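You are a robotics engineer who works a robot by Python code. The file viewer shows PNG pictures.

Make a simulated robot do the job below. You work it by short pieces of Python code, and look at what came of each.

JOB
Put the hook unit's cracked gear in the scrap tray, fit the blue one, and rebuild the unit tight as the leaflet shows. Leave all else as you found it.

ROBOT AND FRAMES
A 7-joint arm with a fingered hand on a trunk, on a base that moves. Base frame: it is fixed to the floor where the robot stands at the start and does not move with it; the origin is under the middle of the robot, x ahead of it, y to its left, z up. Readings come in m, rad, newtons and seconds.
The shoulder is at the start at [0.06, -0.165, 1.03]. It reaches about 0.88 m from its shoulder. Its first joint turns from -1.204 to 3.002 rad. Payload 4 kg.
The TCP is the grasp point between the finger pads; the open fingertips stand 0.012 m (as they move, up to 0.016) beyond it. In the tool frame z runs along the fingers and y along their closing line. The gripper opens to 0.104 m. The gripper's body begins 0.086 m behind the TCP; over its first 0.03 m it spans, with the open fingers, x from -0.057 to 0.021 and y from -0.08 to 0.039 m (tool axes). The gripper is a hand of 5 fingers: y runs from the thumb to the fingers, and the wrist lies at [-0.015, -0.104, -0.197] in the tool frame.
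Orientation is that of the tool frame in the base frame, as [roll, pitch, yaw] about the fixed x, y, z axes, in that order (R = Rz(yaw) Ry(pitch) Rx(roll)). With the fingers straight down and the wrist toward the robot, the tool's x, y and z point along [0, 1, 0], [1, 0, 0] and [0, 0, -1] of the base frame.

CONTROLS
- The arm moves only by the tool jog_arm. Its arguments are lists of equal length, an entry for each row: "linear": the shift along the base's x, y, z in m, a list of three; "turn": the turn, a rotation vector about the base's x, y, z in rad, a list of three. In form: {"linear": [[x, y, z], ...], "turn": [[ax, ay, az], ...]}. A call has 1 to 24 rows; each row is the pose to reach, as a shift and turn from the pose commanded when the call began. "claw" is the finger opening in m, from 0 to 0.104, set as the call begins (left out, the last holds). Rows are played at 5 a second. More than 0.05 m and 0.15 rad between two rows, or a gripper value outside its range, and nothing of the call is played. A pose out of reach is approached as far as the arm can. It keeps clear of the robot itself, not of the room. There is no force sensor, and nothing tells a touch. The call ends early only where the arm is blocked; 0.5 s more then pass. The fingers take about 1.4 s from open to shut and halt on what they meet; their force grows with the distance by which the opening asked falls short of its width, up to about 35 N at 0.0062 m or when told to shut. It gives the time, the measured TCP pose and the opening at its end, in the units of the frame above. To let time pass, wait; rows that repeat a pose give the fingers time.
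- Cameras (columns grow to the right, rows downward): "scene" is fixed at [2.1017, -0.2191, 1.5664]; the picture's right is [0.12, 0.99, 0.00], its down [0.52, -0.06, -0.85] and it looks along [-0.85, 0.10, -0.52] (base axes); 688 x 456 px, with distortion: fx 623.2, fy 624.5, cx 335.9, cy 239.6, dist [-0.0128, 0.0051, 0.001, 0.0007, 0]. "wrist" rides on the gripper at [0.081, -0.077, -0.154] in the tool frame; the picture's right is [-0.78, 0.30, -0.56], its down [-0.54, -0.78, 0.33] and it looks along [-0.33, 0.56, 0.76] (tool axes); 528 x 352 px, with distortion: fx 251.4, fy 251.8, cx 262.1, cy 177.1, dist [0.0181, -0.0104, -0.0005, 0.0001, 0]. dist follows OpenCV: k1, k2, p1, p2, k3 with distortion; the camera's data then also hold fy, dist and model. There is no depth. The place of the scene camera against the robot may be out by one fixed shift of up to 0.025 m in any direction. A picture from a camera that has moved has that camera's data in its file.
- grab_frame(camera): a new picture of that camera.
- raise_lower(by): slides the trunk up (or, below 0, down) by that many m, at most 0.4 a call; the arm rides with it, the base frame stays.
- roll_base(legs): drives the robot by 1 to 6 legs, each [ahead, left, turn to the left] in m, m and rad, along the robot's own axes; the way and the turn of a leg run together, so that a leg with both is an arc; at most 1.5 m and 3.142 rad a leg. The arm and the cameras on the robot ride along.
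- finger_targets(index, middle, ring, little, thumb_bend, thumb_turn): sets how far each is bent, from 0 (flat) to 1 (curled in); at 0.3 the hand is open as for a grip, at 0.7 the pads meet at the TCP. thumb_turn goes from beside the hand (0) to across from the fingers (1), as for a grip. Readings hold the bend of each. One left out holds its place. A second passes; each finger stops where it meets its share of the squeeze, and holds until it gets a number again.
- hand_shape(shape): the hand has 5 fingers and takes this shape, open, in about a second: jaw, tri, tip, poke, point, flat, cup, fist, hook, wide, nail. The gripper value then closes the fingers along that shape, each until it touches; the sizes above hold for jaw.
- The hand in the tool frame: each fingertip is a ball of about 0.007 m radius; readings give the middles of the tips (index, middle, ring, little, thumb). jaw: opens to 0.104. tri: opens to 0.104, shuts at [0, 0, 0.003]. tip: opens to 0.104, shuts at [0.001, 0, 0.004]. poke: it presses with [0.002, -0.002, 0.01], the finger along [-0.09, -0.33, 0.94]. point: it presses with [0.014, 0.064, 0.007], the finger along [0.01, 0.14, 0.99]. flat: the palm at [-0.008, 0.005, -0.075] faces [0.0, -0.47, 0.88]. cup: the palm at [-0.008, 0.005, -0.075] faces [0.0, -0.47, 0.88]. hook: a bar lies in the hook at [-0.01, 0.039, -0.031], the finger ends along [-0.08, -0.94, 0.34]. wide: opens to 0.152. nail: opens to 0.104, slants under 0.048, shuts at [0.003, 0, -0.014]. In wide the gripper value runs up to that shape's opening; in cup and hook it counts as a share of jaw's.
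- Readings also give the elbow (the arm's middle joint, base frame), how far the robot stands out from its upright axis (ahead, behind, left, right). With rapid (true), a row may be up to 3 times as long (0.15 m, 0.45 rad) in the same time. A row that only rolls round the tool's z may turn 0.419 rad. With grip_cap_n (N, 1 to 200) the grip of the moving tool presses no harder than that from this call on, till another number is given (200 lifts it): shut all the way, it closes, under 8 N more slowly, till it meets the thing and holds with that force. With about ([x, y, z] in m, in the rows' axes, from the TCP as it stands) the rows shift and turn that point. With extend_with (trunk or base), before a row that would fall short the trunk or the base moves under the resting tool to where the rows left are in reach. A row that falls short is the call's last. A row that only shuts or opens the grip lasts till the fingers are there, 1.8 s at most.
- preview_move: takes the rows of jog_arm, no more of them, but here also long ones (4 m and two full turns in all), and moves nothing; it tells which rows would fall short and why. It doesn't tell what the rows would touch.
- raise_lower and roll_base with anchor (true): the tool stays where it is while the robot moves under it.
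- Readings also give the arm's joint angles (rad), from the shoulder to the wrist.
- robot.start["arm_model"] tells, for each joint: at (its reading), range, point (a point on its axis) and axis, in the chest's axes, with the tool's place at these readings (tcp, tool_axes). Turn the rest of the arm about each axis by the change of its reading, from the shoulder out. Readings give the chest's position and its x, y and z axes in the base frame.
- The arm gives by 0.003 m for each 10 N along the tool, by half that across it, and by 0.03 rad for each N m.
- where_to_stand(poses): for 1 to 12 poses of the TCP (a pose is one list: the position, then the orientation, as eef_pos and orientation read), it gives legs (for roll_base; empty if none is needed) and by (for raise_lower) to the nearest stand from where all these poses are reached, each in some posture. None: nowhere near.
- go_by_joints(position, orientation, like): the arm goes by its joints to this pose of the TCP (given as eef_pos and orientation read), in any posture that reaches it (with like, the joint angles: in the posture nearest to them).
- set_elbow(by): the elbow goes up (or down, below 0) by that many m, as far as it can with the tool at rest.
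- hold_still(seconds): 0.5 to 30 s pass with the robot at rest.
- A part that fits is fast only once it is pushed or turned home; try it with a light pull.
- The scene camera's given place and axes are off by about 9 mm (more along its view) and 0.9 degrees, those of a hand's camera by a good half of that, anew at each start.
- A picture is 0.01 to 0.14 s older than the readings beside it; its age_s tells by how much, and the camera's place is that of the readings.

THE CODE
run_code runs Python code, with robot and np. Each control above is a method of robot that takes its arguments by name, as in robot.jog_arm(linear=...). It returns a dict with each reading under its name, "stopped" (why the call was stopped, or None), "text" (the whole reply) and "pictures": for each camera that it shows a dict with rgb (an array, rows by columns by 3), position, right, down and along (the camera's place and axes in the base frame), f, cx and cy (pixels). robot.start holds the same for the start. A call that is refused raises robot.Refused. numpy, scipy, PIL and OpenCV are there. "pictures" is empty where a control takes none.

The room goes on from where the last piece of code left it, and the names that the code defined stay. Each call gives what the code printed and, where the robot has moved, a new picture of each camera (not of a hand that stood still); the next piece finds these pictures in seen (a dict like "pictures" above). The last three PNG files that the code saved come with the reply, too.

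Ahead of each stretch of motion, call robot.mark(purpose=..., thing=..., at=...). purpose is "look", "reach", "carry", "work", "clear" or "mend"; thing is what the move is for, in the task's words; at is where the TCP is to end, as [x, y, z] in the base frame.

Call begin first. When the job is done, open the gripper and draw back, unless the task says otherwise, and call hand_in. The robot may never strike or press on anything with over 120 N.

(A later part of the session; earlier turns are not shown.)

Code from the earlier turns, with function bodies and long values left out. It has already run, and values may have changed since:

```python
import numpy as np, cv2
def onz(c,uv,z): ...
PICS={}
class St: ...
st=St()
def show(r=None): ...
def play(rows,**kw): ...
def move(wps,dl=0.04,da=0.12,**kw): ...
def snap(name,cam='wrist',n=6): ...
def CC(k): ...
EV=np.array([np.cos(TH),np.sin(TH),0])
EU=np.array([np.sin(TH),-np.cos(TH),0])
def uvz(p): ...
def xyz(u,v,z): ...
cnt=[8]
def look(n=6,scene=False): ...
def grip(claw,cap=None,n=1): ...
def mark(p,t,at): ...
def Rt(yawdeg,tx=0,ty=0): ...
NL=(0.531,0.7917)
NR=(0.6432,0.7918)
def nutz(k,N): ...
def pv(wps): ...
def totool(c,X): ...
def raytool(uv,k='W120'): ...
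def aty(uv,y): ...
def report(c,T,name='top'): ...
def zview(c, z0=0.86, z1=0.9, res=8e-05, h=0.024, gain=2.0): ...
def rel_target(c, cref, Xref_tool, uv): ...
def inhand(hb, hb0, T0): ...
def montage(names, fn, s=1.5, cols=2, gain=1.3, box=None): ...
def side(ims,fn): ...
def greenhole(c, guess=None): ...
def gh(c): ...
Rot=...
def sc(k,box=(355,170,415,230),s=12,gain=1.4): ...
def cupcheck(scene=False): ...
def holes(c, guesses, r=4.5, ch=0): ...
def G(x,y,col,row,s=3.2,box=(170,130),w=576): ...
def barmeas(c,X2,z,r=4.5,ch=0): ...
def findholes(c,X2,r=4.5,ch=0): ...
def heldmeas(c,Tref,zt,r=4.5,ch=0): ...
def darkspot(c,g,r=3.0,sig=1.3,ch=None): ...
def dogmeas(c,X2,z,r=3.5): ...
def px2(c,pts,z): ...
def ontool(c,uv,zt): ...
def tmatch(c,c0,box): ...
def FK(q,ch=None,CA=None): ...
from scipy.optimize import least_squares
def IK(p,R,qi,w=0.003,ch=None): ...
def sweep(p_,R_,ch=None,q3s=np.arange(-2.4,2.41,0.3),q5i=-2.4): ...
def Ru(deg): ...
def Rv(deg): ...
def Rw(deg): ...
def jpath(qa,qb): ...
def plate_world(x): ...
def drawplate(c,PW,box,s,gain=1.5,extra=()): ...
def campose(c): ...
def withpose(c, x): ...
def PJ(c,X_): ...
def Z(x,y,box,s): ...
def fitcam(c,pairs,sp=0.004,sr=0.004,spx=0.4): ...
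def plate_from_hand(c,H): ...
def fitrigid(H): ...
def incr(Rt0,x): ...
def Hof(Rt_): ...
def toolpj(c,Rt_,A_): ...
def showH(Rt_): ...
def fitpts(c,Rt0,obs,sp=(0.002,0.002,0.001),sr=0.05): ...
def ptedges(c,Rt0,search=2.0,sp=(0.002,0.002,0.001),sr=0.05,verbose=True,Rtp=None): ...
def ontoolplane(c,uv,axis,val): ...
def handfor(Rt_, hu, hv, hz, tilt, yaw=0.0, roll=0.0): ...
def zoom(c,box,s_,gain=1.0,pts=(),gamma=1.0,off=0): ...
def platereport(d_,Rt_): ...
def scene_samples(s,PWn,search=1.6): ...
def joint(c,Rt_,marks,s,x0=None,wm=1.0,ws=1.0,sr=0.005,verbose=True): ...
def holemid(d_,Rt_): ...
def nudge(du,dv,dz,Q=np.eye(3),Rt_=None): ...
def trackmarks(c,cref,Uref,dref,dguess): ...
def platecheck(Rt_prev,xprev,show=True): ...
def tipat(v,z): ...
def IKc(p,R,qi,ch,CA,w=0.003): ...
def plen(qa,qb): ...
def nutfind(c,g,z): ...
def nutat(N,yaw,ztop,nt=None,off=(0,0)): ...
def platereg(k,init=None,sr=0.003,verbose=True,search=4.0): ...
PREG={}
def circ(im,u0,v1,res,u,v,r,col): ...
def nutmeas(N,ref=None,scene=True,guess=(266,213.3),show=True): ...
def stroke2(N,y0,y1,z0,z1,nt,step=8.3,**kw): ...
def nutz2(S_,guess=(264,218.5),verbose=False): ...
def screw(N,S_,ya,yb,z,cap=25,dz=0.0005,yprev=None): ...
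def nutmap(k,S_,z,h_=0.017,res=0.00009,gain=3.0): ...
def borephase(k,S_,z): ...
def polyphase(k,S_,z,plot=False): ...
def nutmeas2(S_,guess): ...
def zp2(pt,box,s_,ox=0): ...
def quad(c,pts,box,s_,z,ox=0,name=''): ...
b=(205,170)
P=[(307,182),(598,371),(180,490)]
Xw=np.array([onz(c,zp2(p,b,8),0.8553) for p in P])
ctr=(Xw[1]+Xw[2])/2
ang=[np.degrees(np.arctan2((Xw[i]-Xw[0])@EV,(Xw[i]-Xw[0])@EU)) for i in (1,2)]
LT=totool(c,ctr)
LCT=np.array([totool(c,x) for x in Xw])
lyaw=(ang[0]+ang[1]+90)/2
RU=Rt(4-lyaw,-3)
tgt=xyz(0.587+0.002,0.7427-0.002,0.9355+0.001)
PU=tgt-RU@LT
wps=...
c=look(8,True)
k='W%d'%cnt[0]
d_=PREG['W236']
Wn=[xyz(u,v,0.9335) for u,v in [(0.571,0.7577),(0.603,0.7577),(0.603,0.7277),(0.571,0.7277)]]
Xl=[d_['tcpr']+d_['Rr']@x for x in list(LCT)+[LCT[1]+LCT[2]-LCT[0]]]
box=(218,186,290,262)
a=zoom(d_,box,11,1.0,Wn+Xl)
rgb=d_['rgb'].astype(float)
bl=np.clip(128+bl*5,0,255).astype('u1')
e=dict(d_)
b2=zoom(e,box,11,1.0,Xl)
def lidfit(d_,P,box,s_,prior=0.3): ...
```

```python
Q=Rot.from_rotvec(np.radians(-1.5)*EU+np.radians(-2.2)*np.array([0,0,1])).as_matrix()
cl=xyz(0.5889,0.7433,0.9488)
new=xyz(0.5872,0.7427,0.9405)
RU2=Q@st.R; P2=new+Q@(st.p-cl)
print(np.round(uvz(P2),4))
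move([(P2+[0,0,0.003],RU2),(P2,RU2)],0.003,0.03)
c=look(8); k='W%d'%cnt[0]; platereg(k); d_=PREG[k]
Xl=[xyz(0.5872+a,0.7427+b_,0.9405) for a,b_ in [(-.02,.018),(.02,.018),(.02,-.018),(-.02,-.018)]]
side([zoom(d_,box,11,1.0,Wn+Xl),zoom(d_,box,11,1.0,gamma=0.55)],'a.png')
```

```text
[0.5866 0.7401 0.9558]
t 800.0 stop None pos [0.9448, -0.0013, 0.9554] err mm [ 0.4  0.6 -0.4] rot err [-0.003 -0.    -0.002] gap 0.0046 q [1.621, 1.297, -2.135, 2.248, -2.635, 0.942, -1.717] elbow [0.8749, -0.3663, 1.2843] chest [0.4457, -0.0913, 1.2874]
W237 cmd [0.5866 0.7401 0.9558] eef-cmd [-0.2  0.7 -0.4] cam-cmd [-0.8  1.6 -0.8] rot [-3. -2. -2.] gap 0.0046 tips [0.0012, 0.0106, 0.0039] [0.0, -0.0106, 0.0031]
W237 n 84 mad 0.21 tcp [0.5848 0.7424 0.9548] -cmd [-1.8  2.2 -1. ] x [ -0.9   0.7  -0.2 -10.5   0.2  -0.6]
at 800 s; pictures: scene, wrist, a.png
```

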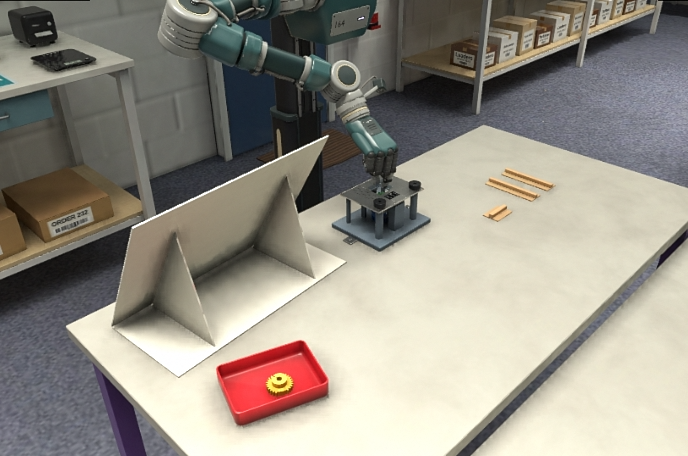

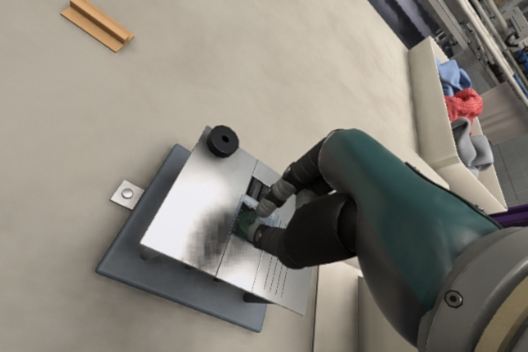

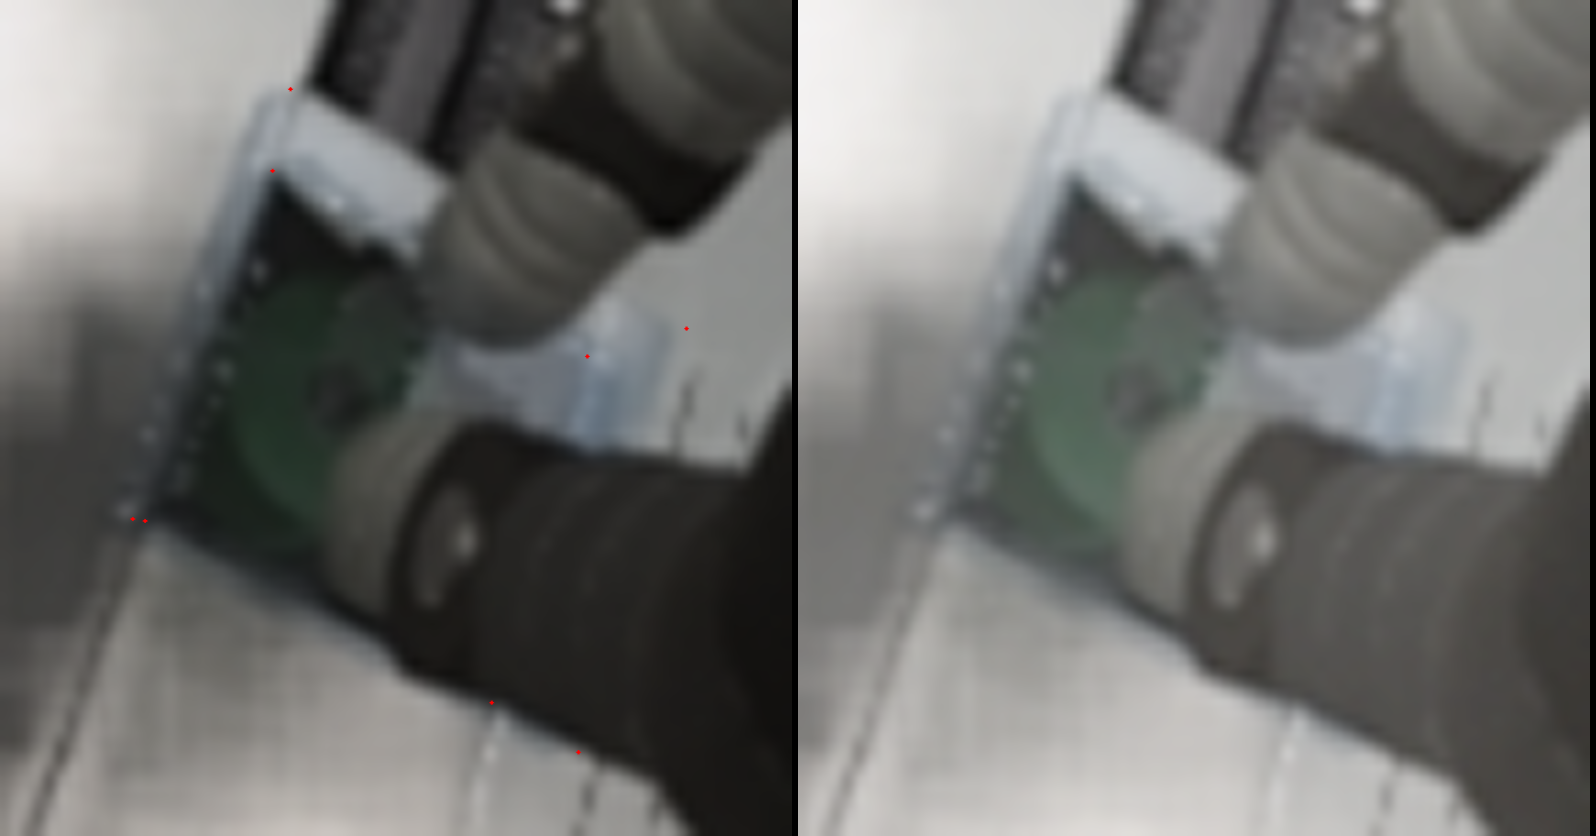

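```python
ct,Rl=lidfit(d_,[(270,87),(672,322),(557,755),(105,522)],box,11)
ct,Rl=lidfit(d_,[(270,87),(672,322),None,(105,522)],box,11)
# where the lid lay at the start, in the same plate frame
for k,P in [('W11',[(222,92),(447,228),(95,385)])]:
    if k not in PREG: platereg(k)
    X=np.array([uvz(onz(PREG[k],zp2(p,(215,180),7),0.9355)) for p in P]); print(k,np.round(X,4),np.round((X[1]+X[2])/2,4))
```

```text
shift mm [-0.2 -0.7 -0.4] rot deg (u,v,z) [ 1.2 -0.2  0.3] res [-0.04 -0.13  0.    0.18  0.06 -0.15  0.05  0.03] centre [0.5854 0.7417 0.9409] plug bottom [0.5854 0.7418 0.9359]
shift mm [-0.1 -0.5 -0.4] rot deg (u,v,z) [ 1.  -0.6  0.4] res [-0.11 -0.12  0.05  0.07  0.12 -0.02] centre [0.5854 0.7418 0.9408] plug bottom [0.5855 0.7419 0.9358]
W11 n 92 mad 0.21 tcp [0.5882 0.7429 0.9481] -cmd [ 1.2  0.4 -0.4] x [-0.2  2.   0.8  0.8  0.2 -0. ]
W11 [[0.6067 0.7602 0.9355]
 [0.608  0.7248 0.9355]
 [0.5674 0.761  0.9355]] [0.5877 0.7429 0.9355]
at 800 s; pictures: none, as the robot has not moved
```

```python
dlt=0.0017*EU+0.0009*EV
P3=st.p+dlt
play([(P3-[0,0,0.0003],RU2),(P3-[0,0,0.0015],RU2),(P3-[0,0,0.003],RU2),(P3-[0,0,0.0045],RU2),(P3-[0,0,0.0058],RU2)]); show(st.r)
c=look(8); k='W%d'%cnt[0]; platereg(k); d_=PREG[k]
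Xl=[xyz(0.5873+a,0.7428+b_,0.9355) for a,b_ in [(-.02,.018),(.02,.018),(.02,-.018),(-.02,-.018)]]
side([zoom(d_,box,11,1.0,Wn+Xl),zoom(d_,box,11,1.0,gamma=0.55)],'a.png')
```

```text
t 801.4 stop None pos [0.9452, -0.0018, 0.9512] err mm [-0.9  0.8  1.2] rot err [-0.004  0.001 -0.002] gap 0.0047 q [1.611, 1.293, -2.136, 2.236, -2.646, 0.93, -1.714] elbow [0.8759, -0.3678, 1.2823] chest [0.4449, -0.0922, 1.2878]
W238 cmd [0.5883 0.741  0.95  ] eef-cmd [-1.2 -0.2  1.2] cam-cmd [-2.   0.  -0.3] rot [-2. -3. -3.] gap 0.0047 tips [0.0012, 0.0106, 0.0039] [0.0, -0.0106, 0.0031]
W238 n 81 mad 0.19 tcp [0.5863 0.7433 0.9501] -cmd [-2.   2.2  0.1] x [ 0.   2.2  0.4 -7.5 -0.3 -0.2]
at 801 s; pictures: scene, wrist, a.png
```

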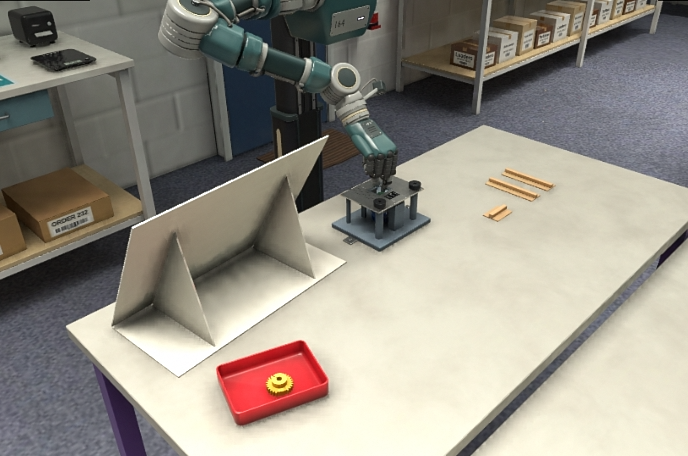

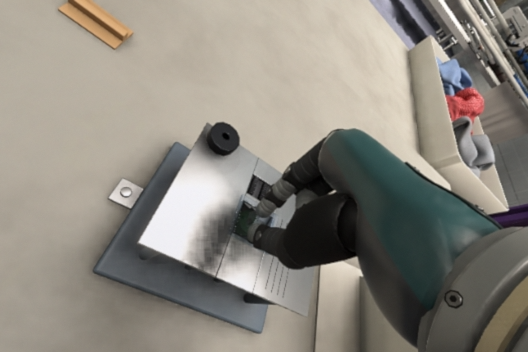

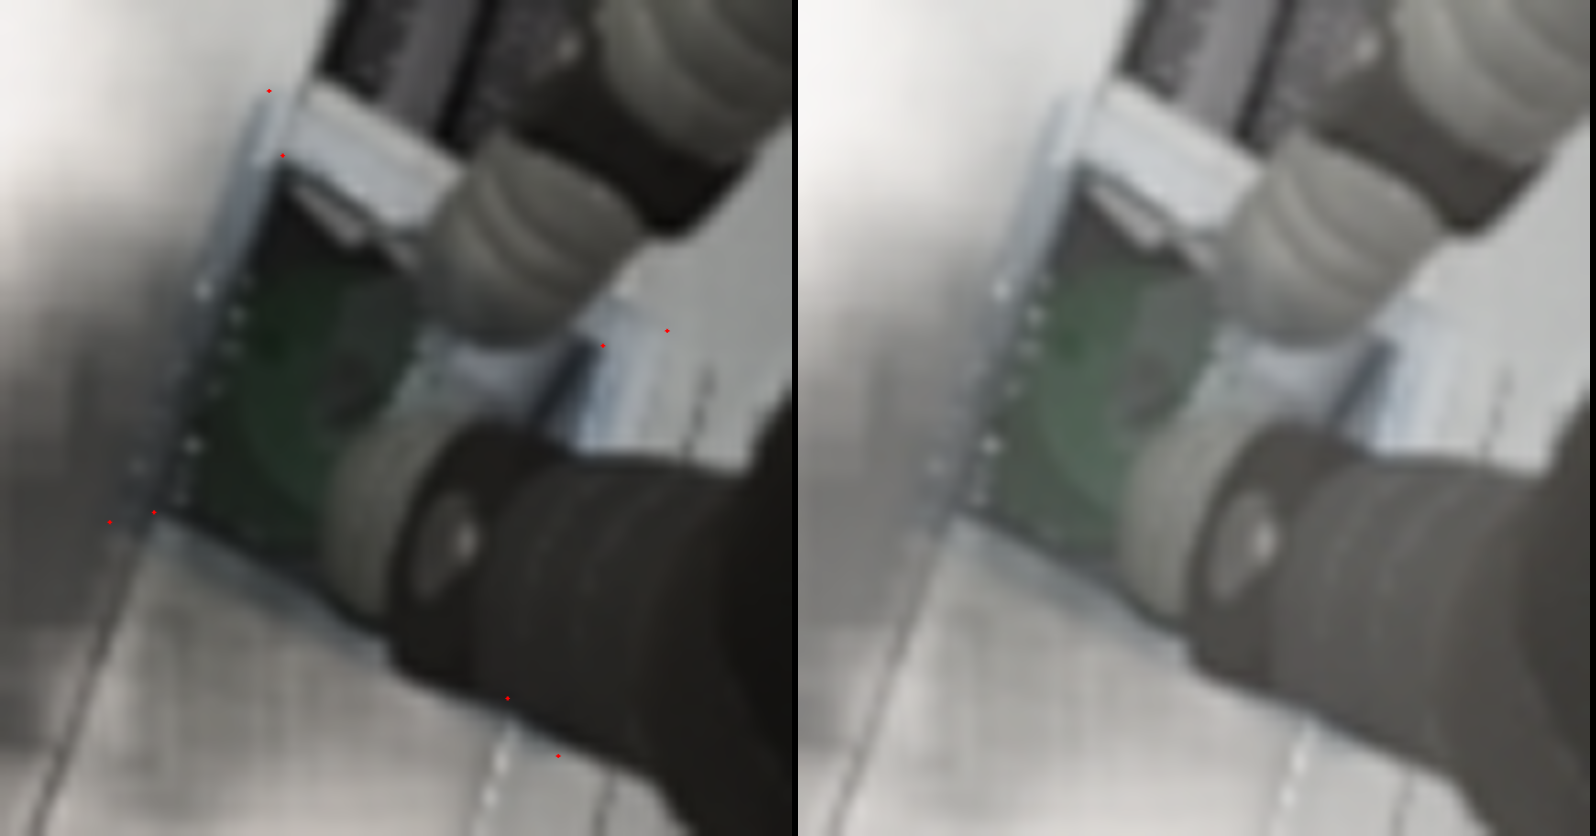

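```python
P4=st.p.copy()
mark('work','clear lid',P4-[0,0,0.002])
play([(P4-[0,0,0.001],RU2),(P4-[0,0,0.002],RU2)]); show(st.r)
c=look(6); platereg('W%d'%cnt[0]); dA=PREG['W%d'%cnt[0]]
mark('clear','clear lid',P4+[0,0,0.035])
play([(P4+[0,0,0.0008],RU2)],claw=0.0); 
side([zoom(dA,box,11,1.0,Wn+Xl)],'a.png')
```

```text
t 802.0 stop None pos [0.9451, -0.0019, 0.951] err mm [-1.   0.7  3. ] rot err [-0.003 -0.    -0.002] gap 0.0058 q [1.609, 1.292, -2.136, 2.234, -2.646, 0.929, -1.714] elbow [0.8745, -0.3649, 1.2818] chest [0.4445, -0.0925, 1.2878]
W239 cmd [0.5883 0.741  0.948 ] eef-cmd [-1.2 -0.4  3. ] cam-cmd [-2.  -0.1  1.5] rot [-1. -3. -3.] gap 0.0058 tips [0.0012, 0.0106, 0.0039] [0.0, -0.0106, 0.0031]
W239 n 82 mad 0.21 tcp [0.5864 0.7431 0.95  ] -cmd [-1.9  2.1  2. ] x [ 0.   2.2  0.5 -8.8 -0.3 -0.5]
at 802 s; pictures: scene, wrist, a.png
```

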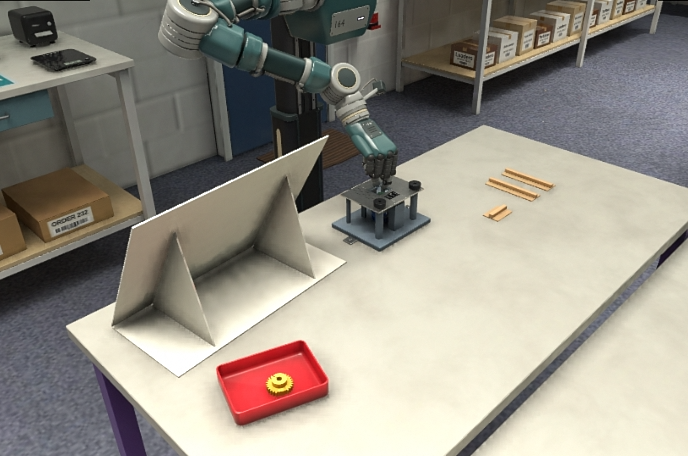

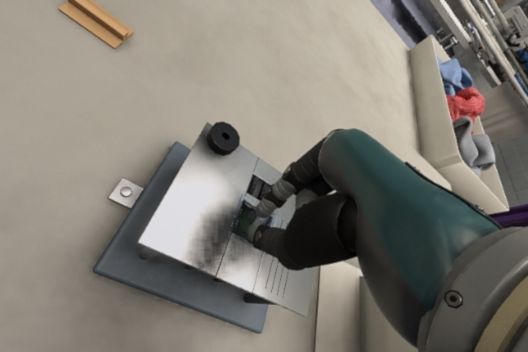

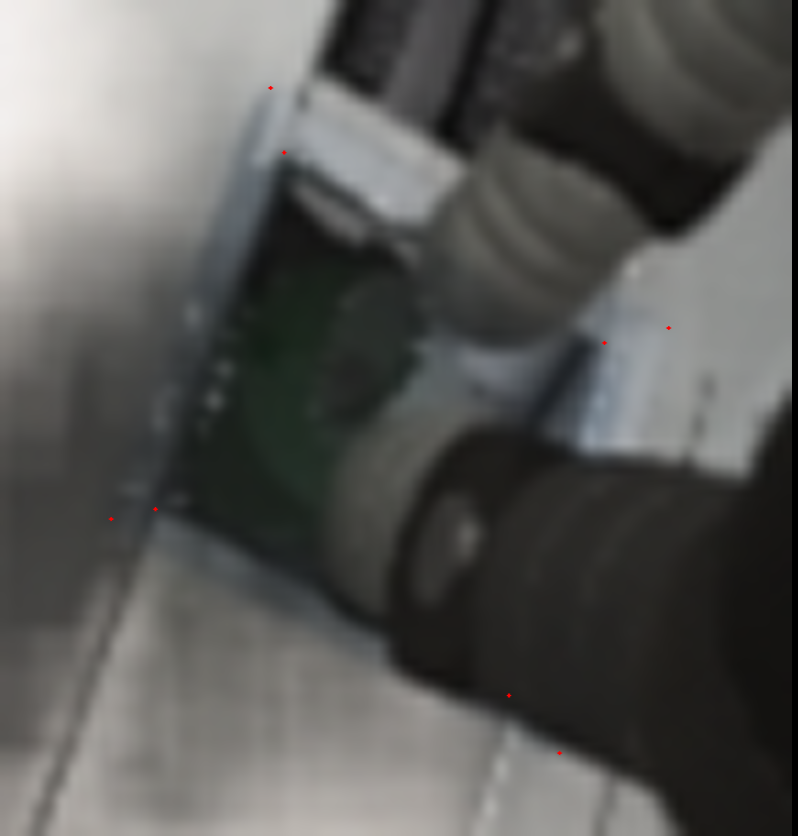

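```python
grip(0.030)
move([(st.p+[0,0,0.04],RU2)],0.012,0.1)
c=look(8,True); k='W%d'%cnt[0]; platereg(k); d_=PREG[k]
Xl=[xyz(0.5873+a,0.7428+b_,0.9355) for a,b_ in [(-.02,.018),(.02,.018),(.02,-.018),(-.02,-.018)]]
bx=(185,185,285,285)
side([zoom(d_,bx,8,1.0,Xl),zoom(d_,bx,8,1.0,gamma=0.6)],'a.png')
```

```text
gap 0.0297 bend [0.57, 0.94, 0.95, 0.97, 0.58, 1.0] None
t 805.5 stop None pos [0.9456, -0.0017, 0.9889] err mm [-0.5  0.9 -1.9] rot err [-0.004 -0.001 -0.   ] gap 0.0297 q [1.691, 1.34, -2.086, 2.288, -2.508, 0.988, -1.819] elbow [0.8696, -0.3794, 1.2903] chest [0.4446, -0.0921, 1.2864]
W240 cmd [0.5883 0.741  0.9908] eef-cmd [-1.1  0.2 -1.9] cam-cmd [-1.6  1.1 -1.6] rot [-1. -2. -3.] gap 0.0297 tips [0.0005, 0.022, 0.0045] [-0.0002, -0.0239, 0.0041]
W240 n 101 mad 0.18 tcp [0.587  0.7434 0.9898] -cmd [-1.3  2.4 -1. ] x [ 0.3  1.3  0.5 -1.7 -0.9  1. ]
at 806 s; pictures: scene, wrist, a.png
```

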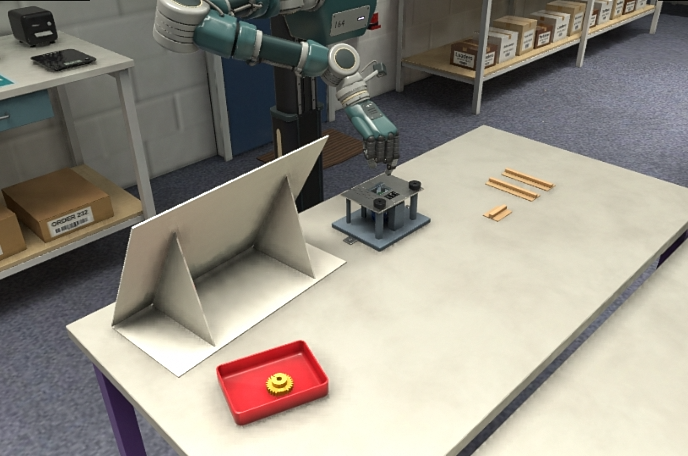

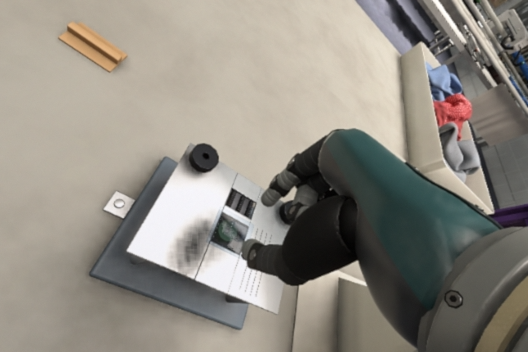

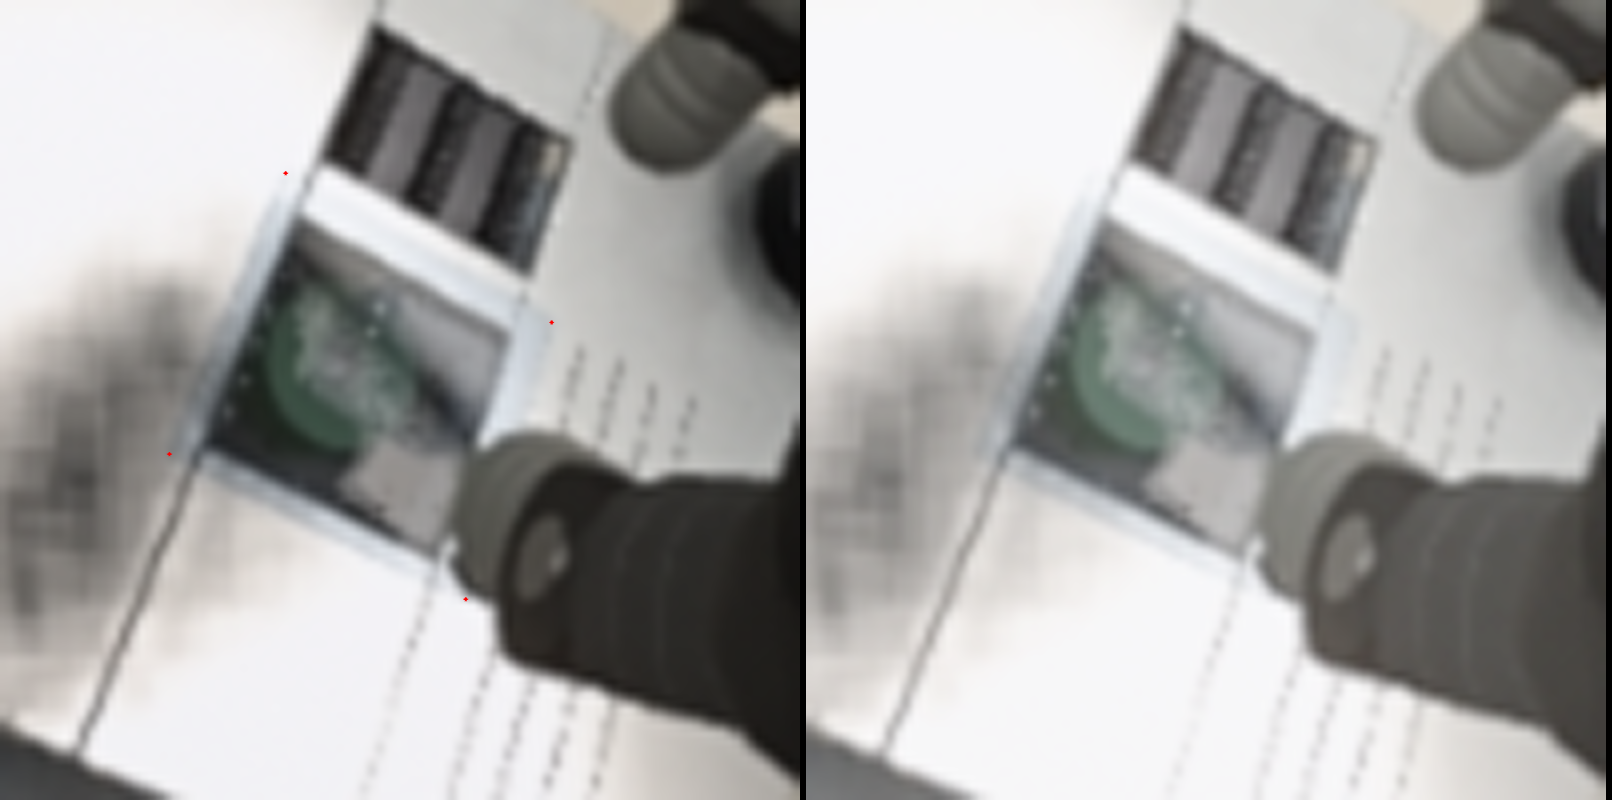

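```python
ks=[k for k in PICS if k.startswith('S')]; print(ks[:8],ks[-3:])
snap('S241','scene',16)
s0=PICS[ks[0]]; s1=PICS['S241']
bx=(325,165,440,258)
side([zoom(s0,bx,7,1.3),zoom(s1,bx,7,1.3)],'a.png')
side([s0['rgb'],s1['rgb']],'b.png')
for k in [ks[0],'S241']:
    for N in (NL,NR):
        try: print(k,nutz(k,N))
        except Exception as e: print(k,e)
```

```text
['S1', 'S2', 'S4', 'S5', 'S6', 'S8', 'S9', 'S11'] ['S233', 'S236', 'S240']
S1 {'topedge': np.float64(0.9544), 'hole': np.float64(0.9474), 'low': np.float64(0.9446)}
S1 {'topedge': np.float64(0.956), 'hole': np.float64(0.948), 'low': np.float64(0.9258)}
S241 {'topedge': np.float64(0.9542), 'hole': np.float64(0.9474), 'low': np.float64(0.9444)}
S241 {'topedge': np.float64(0.9562), 'hole': np.float64(0.9482), 'low': np.float64(0.9262)}
at 806 s; pictures: a.png, b.png
```

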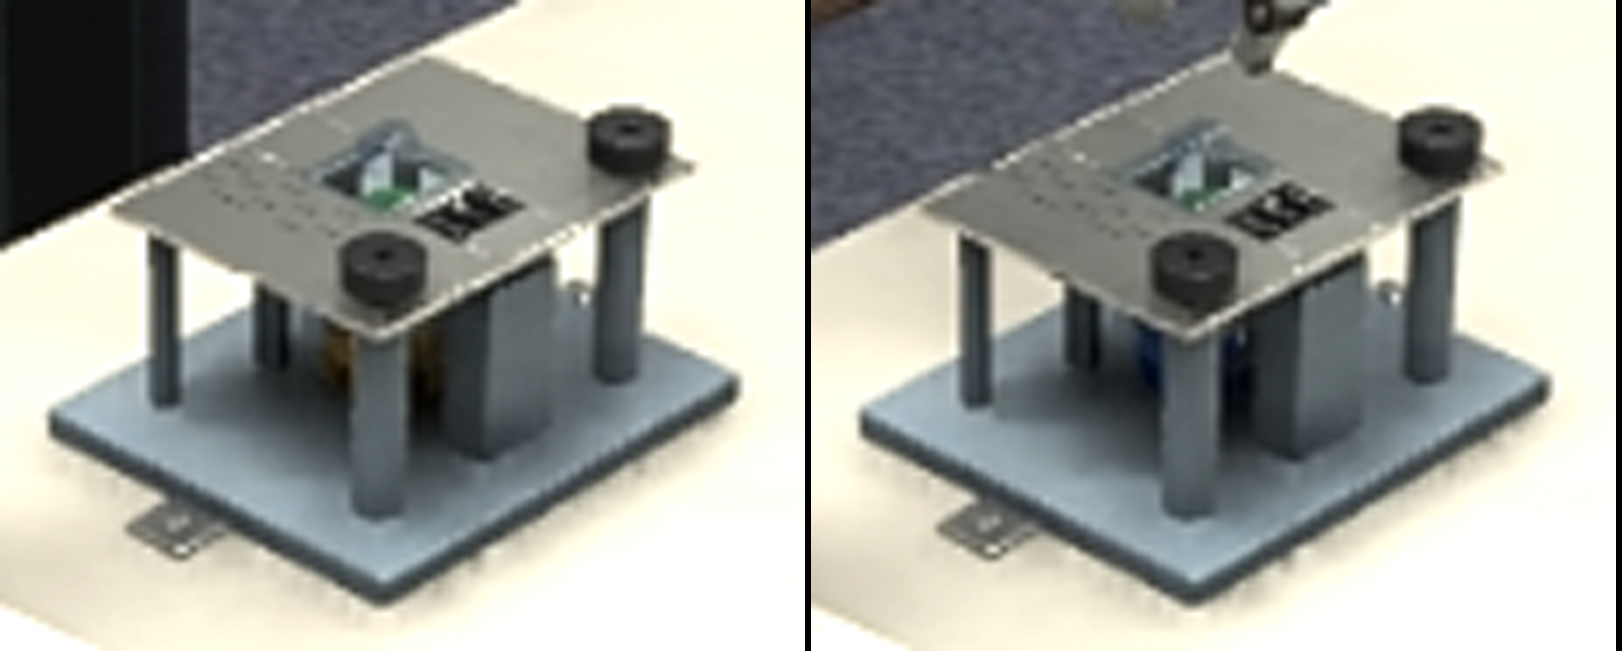

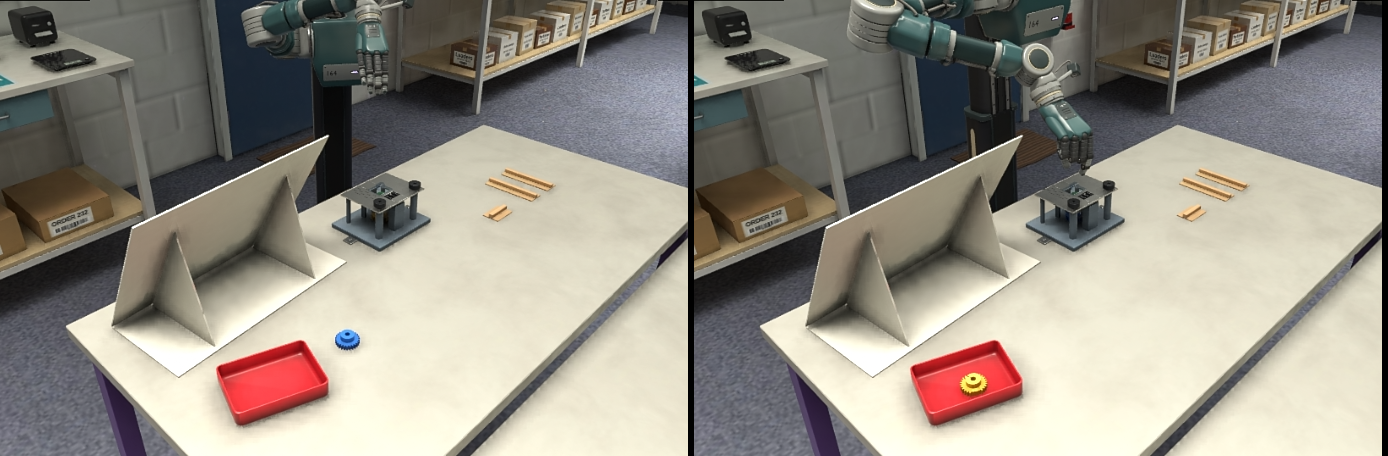

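```python
E=xyz(0.53,0.72,1.12)
wps=[(st.p+[0,0,0.04],RU2),(E,RU2)]
t=pv(wps); print(t)
if 'every row' in t:
    mark('clear','hook unit',E)
    move(wps,0.03,0.1,claw=0.104)
    c=look(8,True)
    side([zoom(PICS['S%d'%cnt[0]],(325,165,440,258),7,1.3)],'a.png')
```

```text
every row is in reach
t 807.2 stop None pos [0.8944, 0.0308, 1.1186] err mm [ 0.9  0.7 -1.4] rot err [-0.004 -0.001 -0.   ] gap 0.0946 q [1.963, 1.248, -1.883, 2.452, -2.096, 1.314, -1.824] elbow [0.8775, -0.3569, 1.3308] chest [0.4444, -0.0917, 1.286]
W241 cmd [0.53 0.72 1.12] eef-cmd [-0.   1.1 -1.4] cam-cmd [ 0.3  1.3 -0.5] rot [-2. -4. -2.] gap 0.0946 tips [0.0, 0.0558, 0.0027] [0.0001, -0.0588, 0.0007]
at 814 s; pictures: scene, wrist, a.png
```

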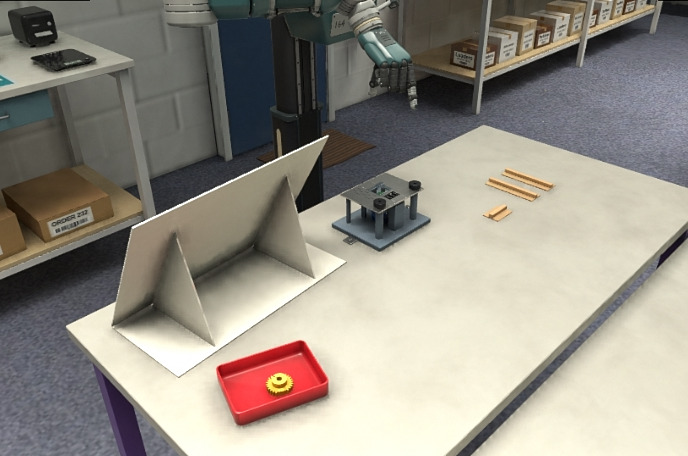

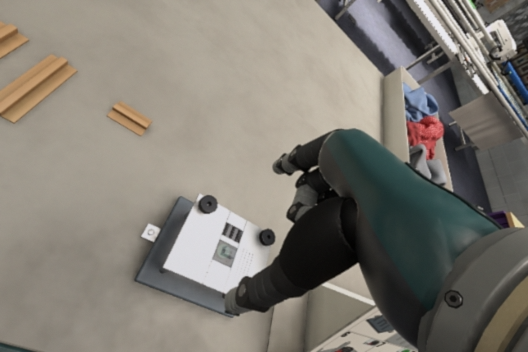

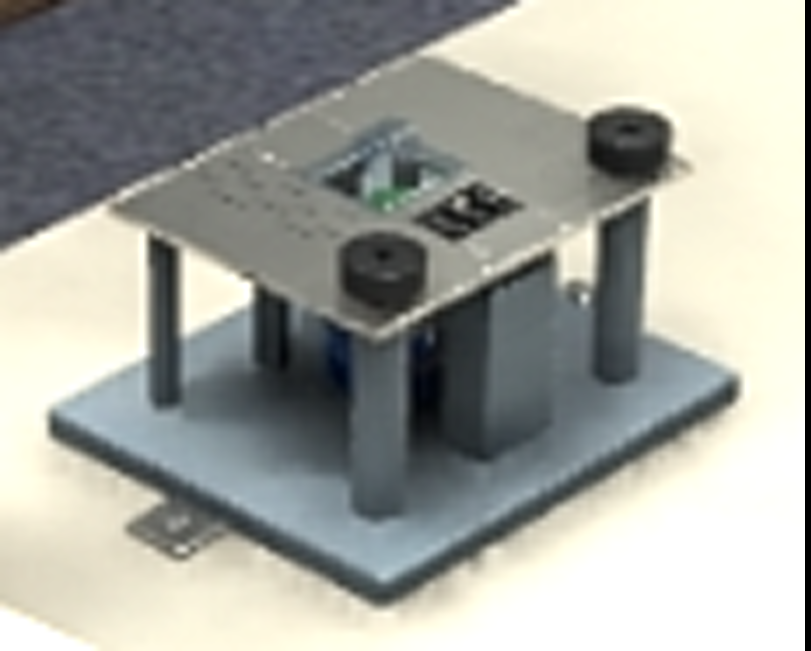

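Request:
hand_in()

```text
Handed in.
```

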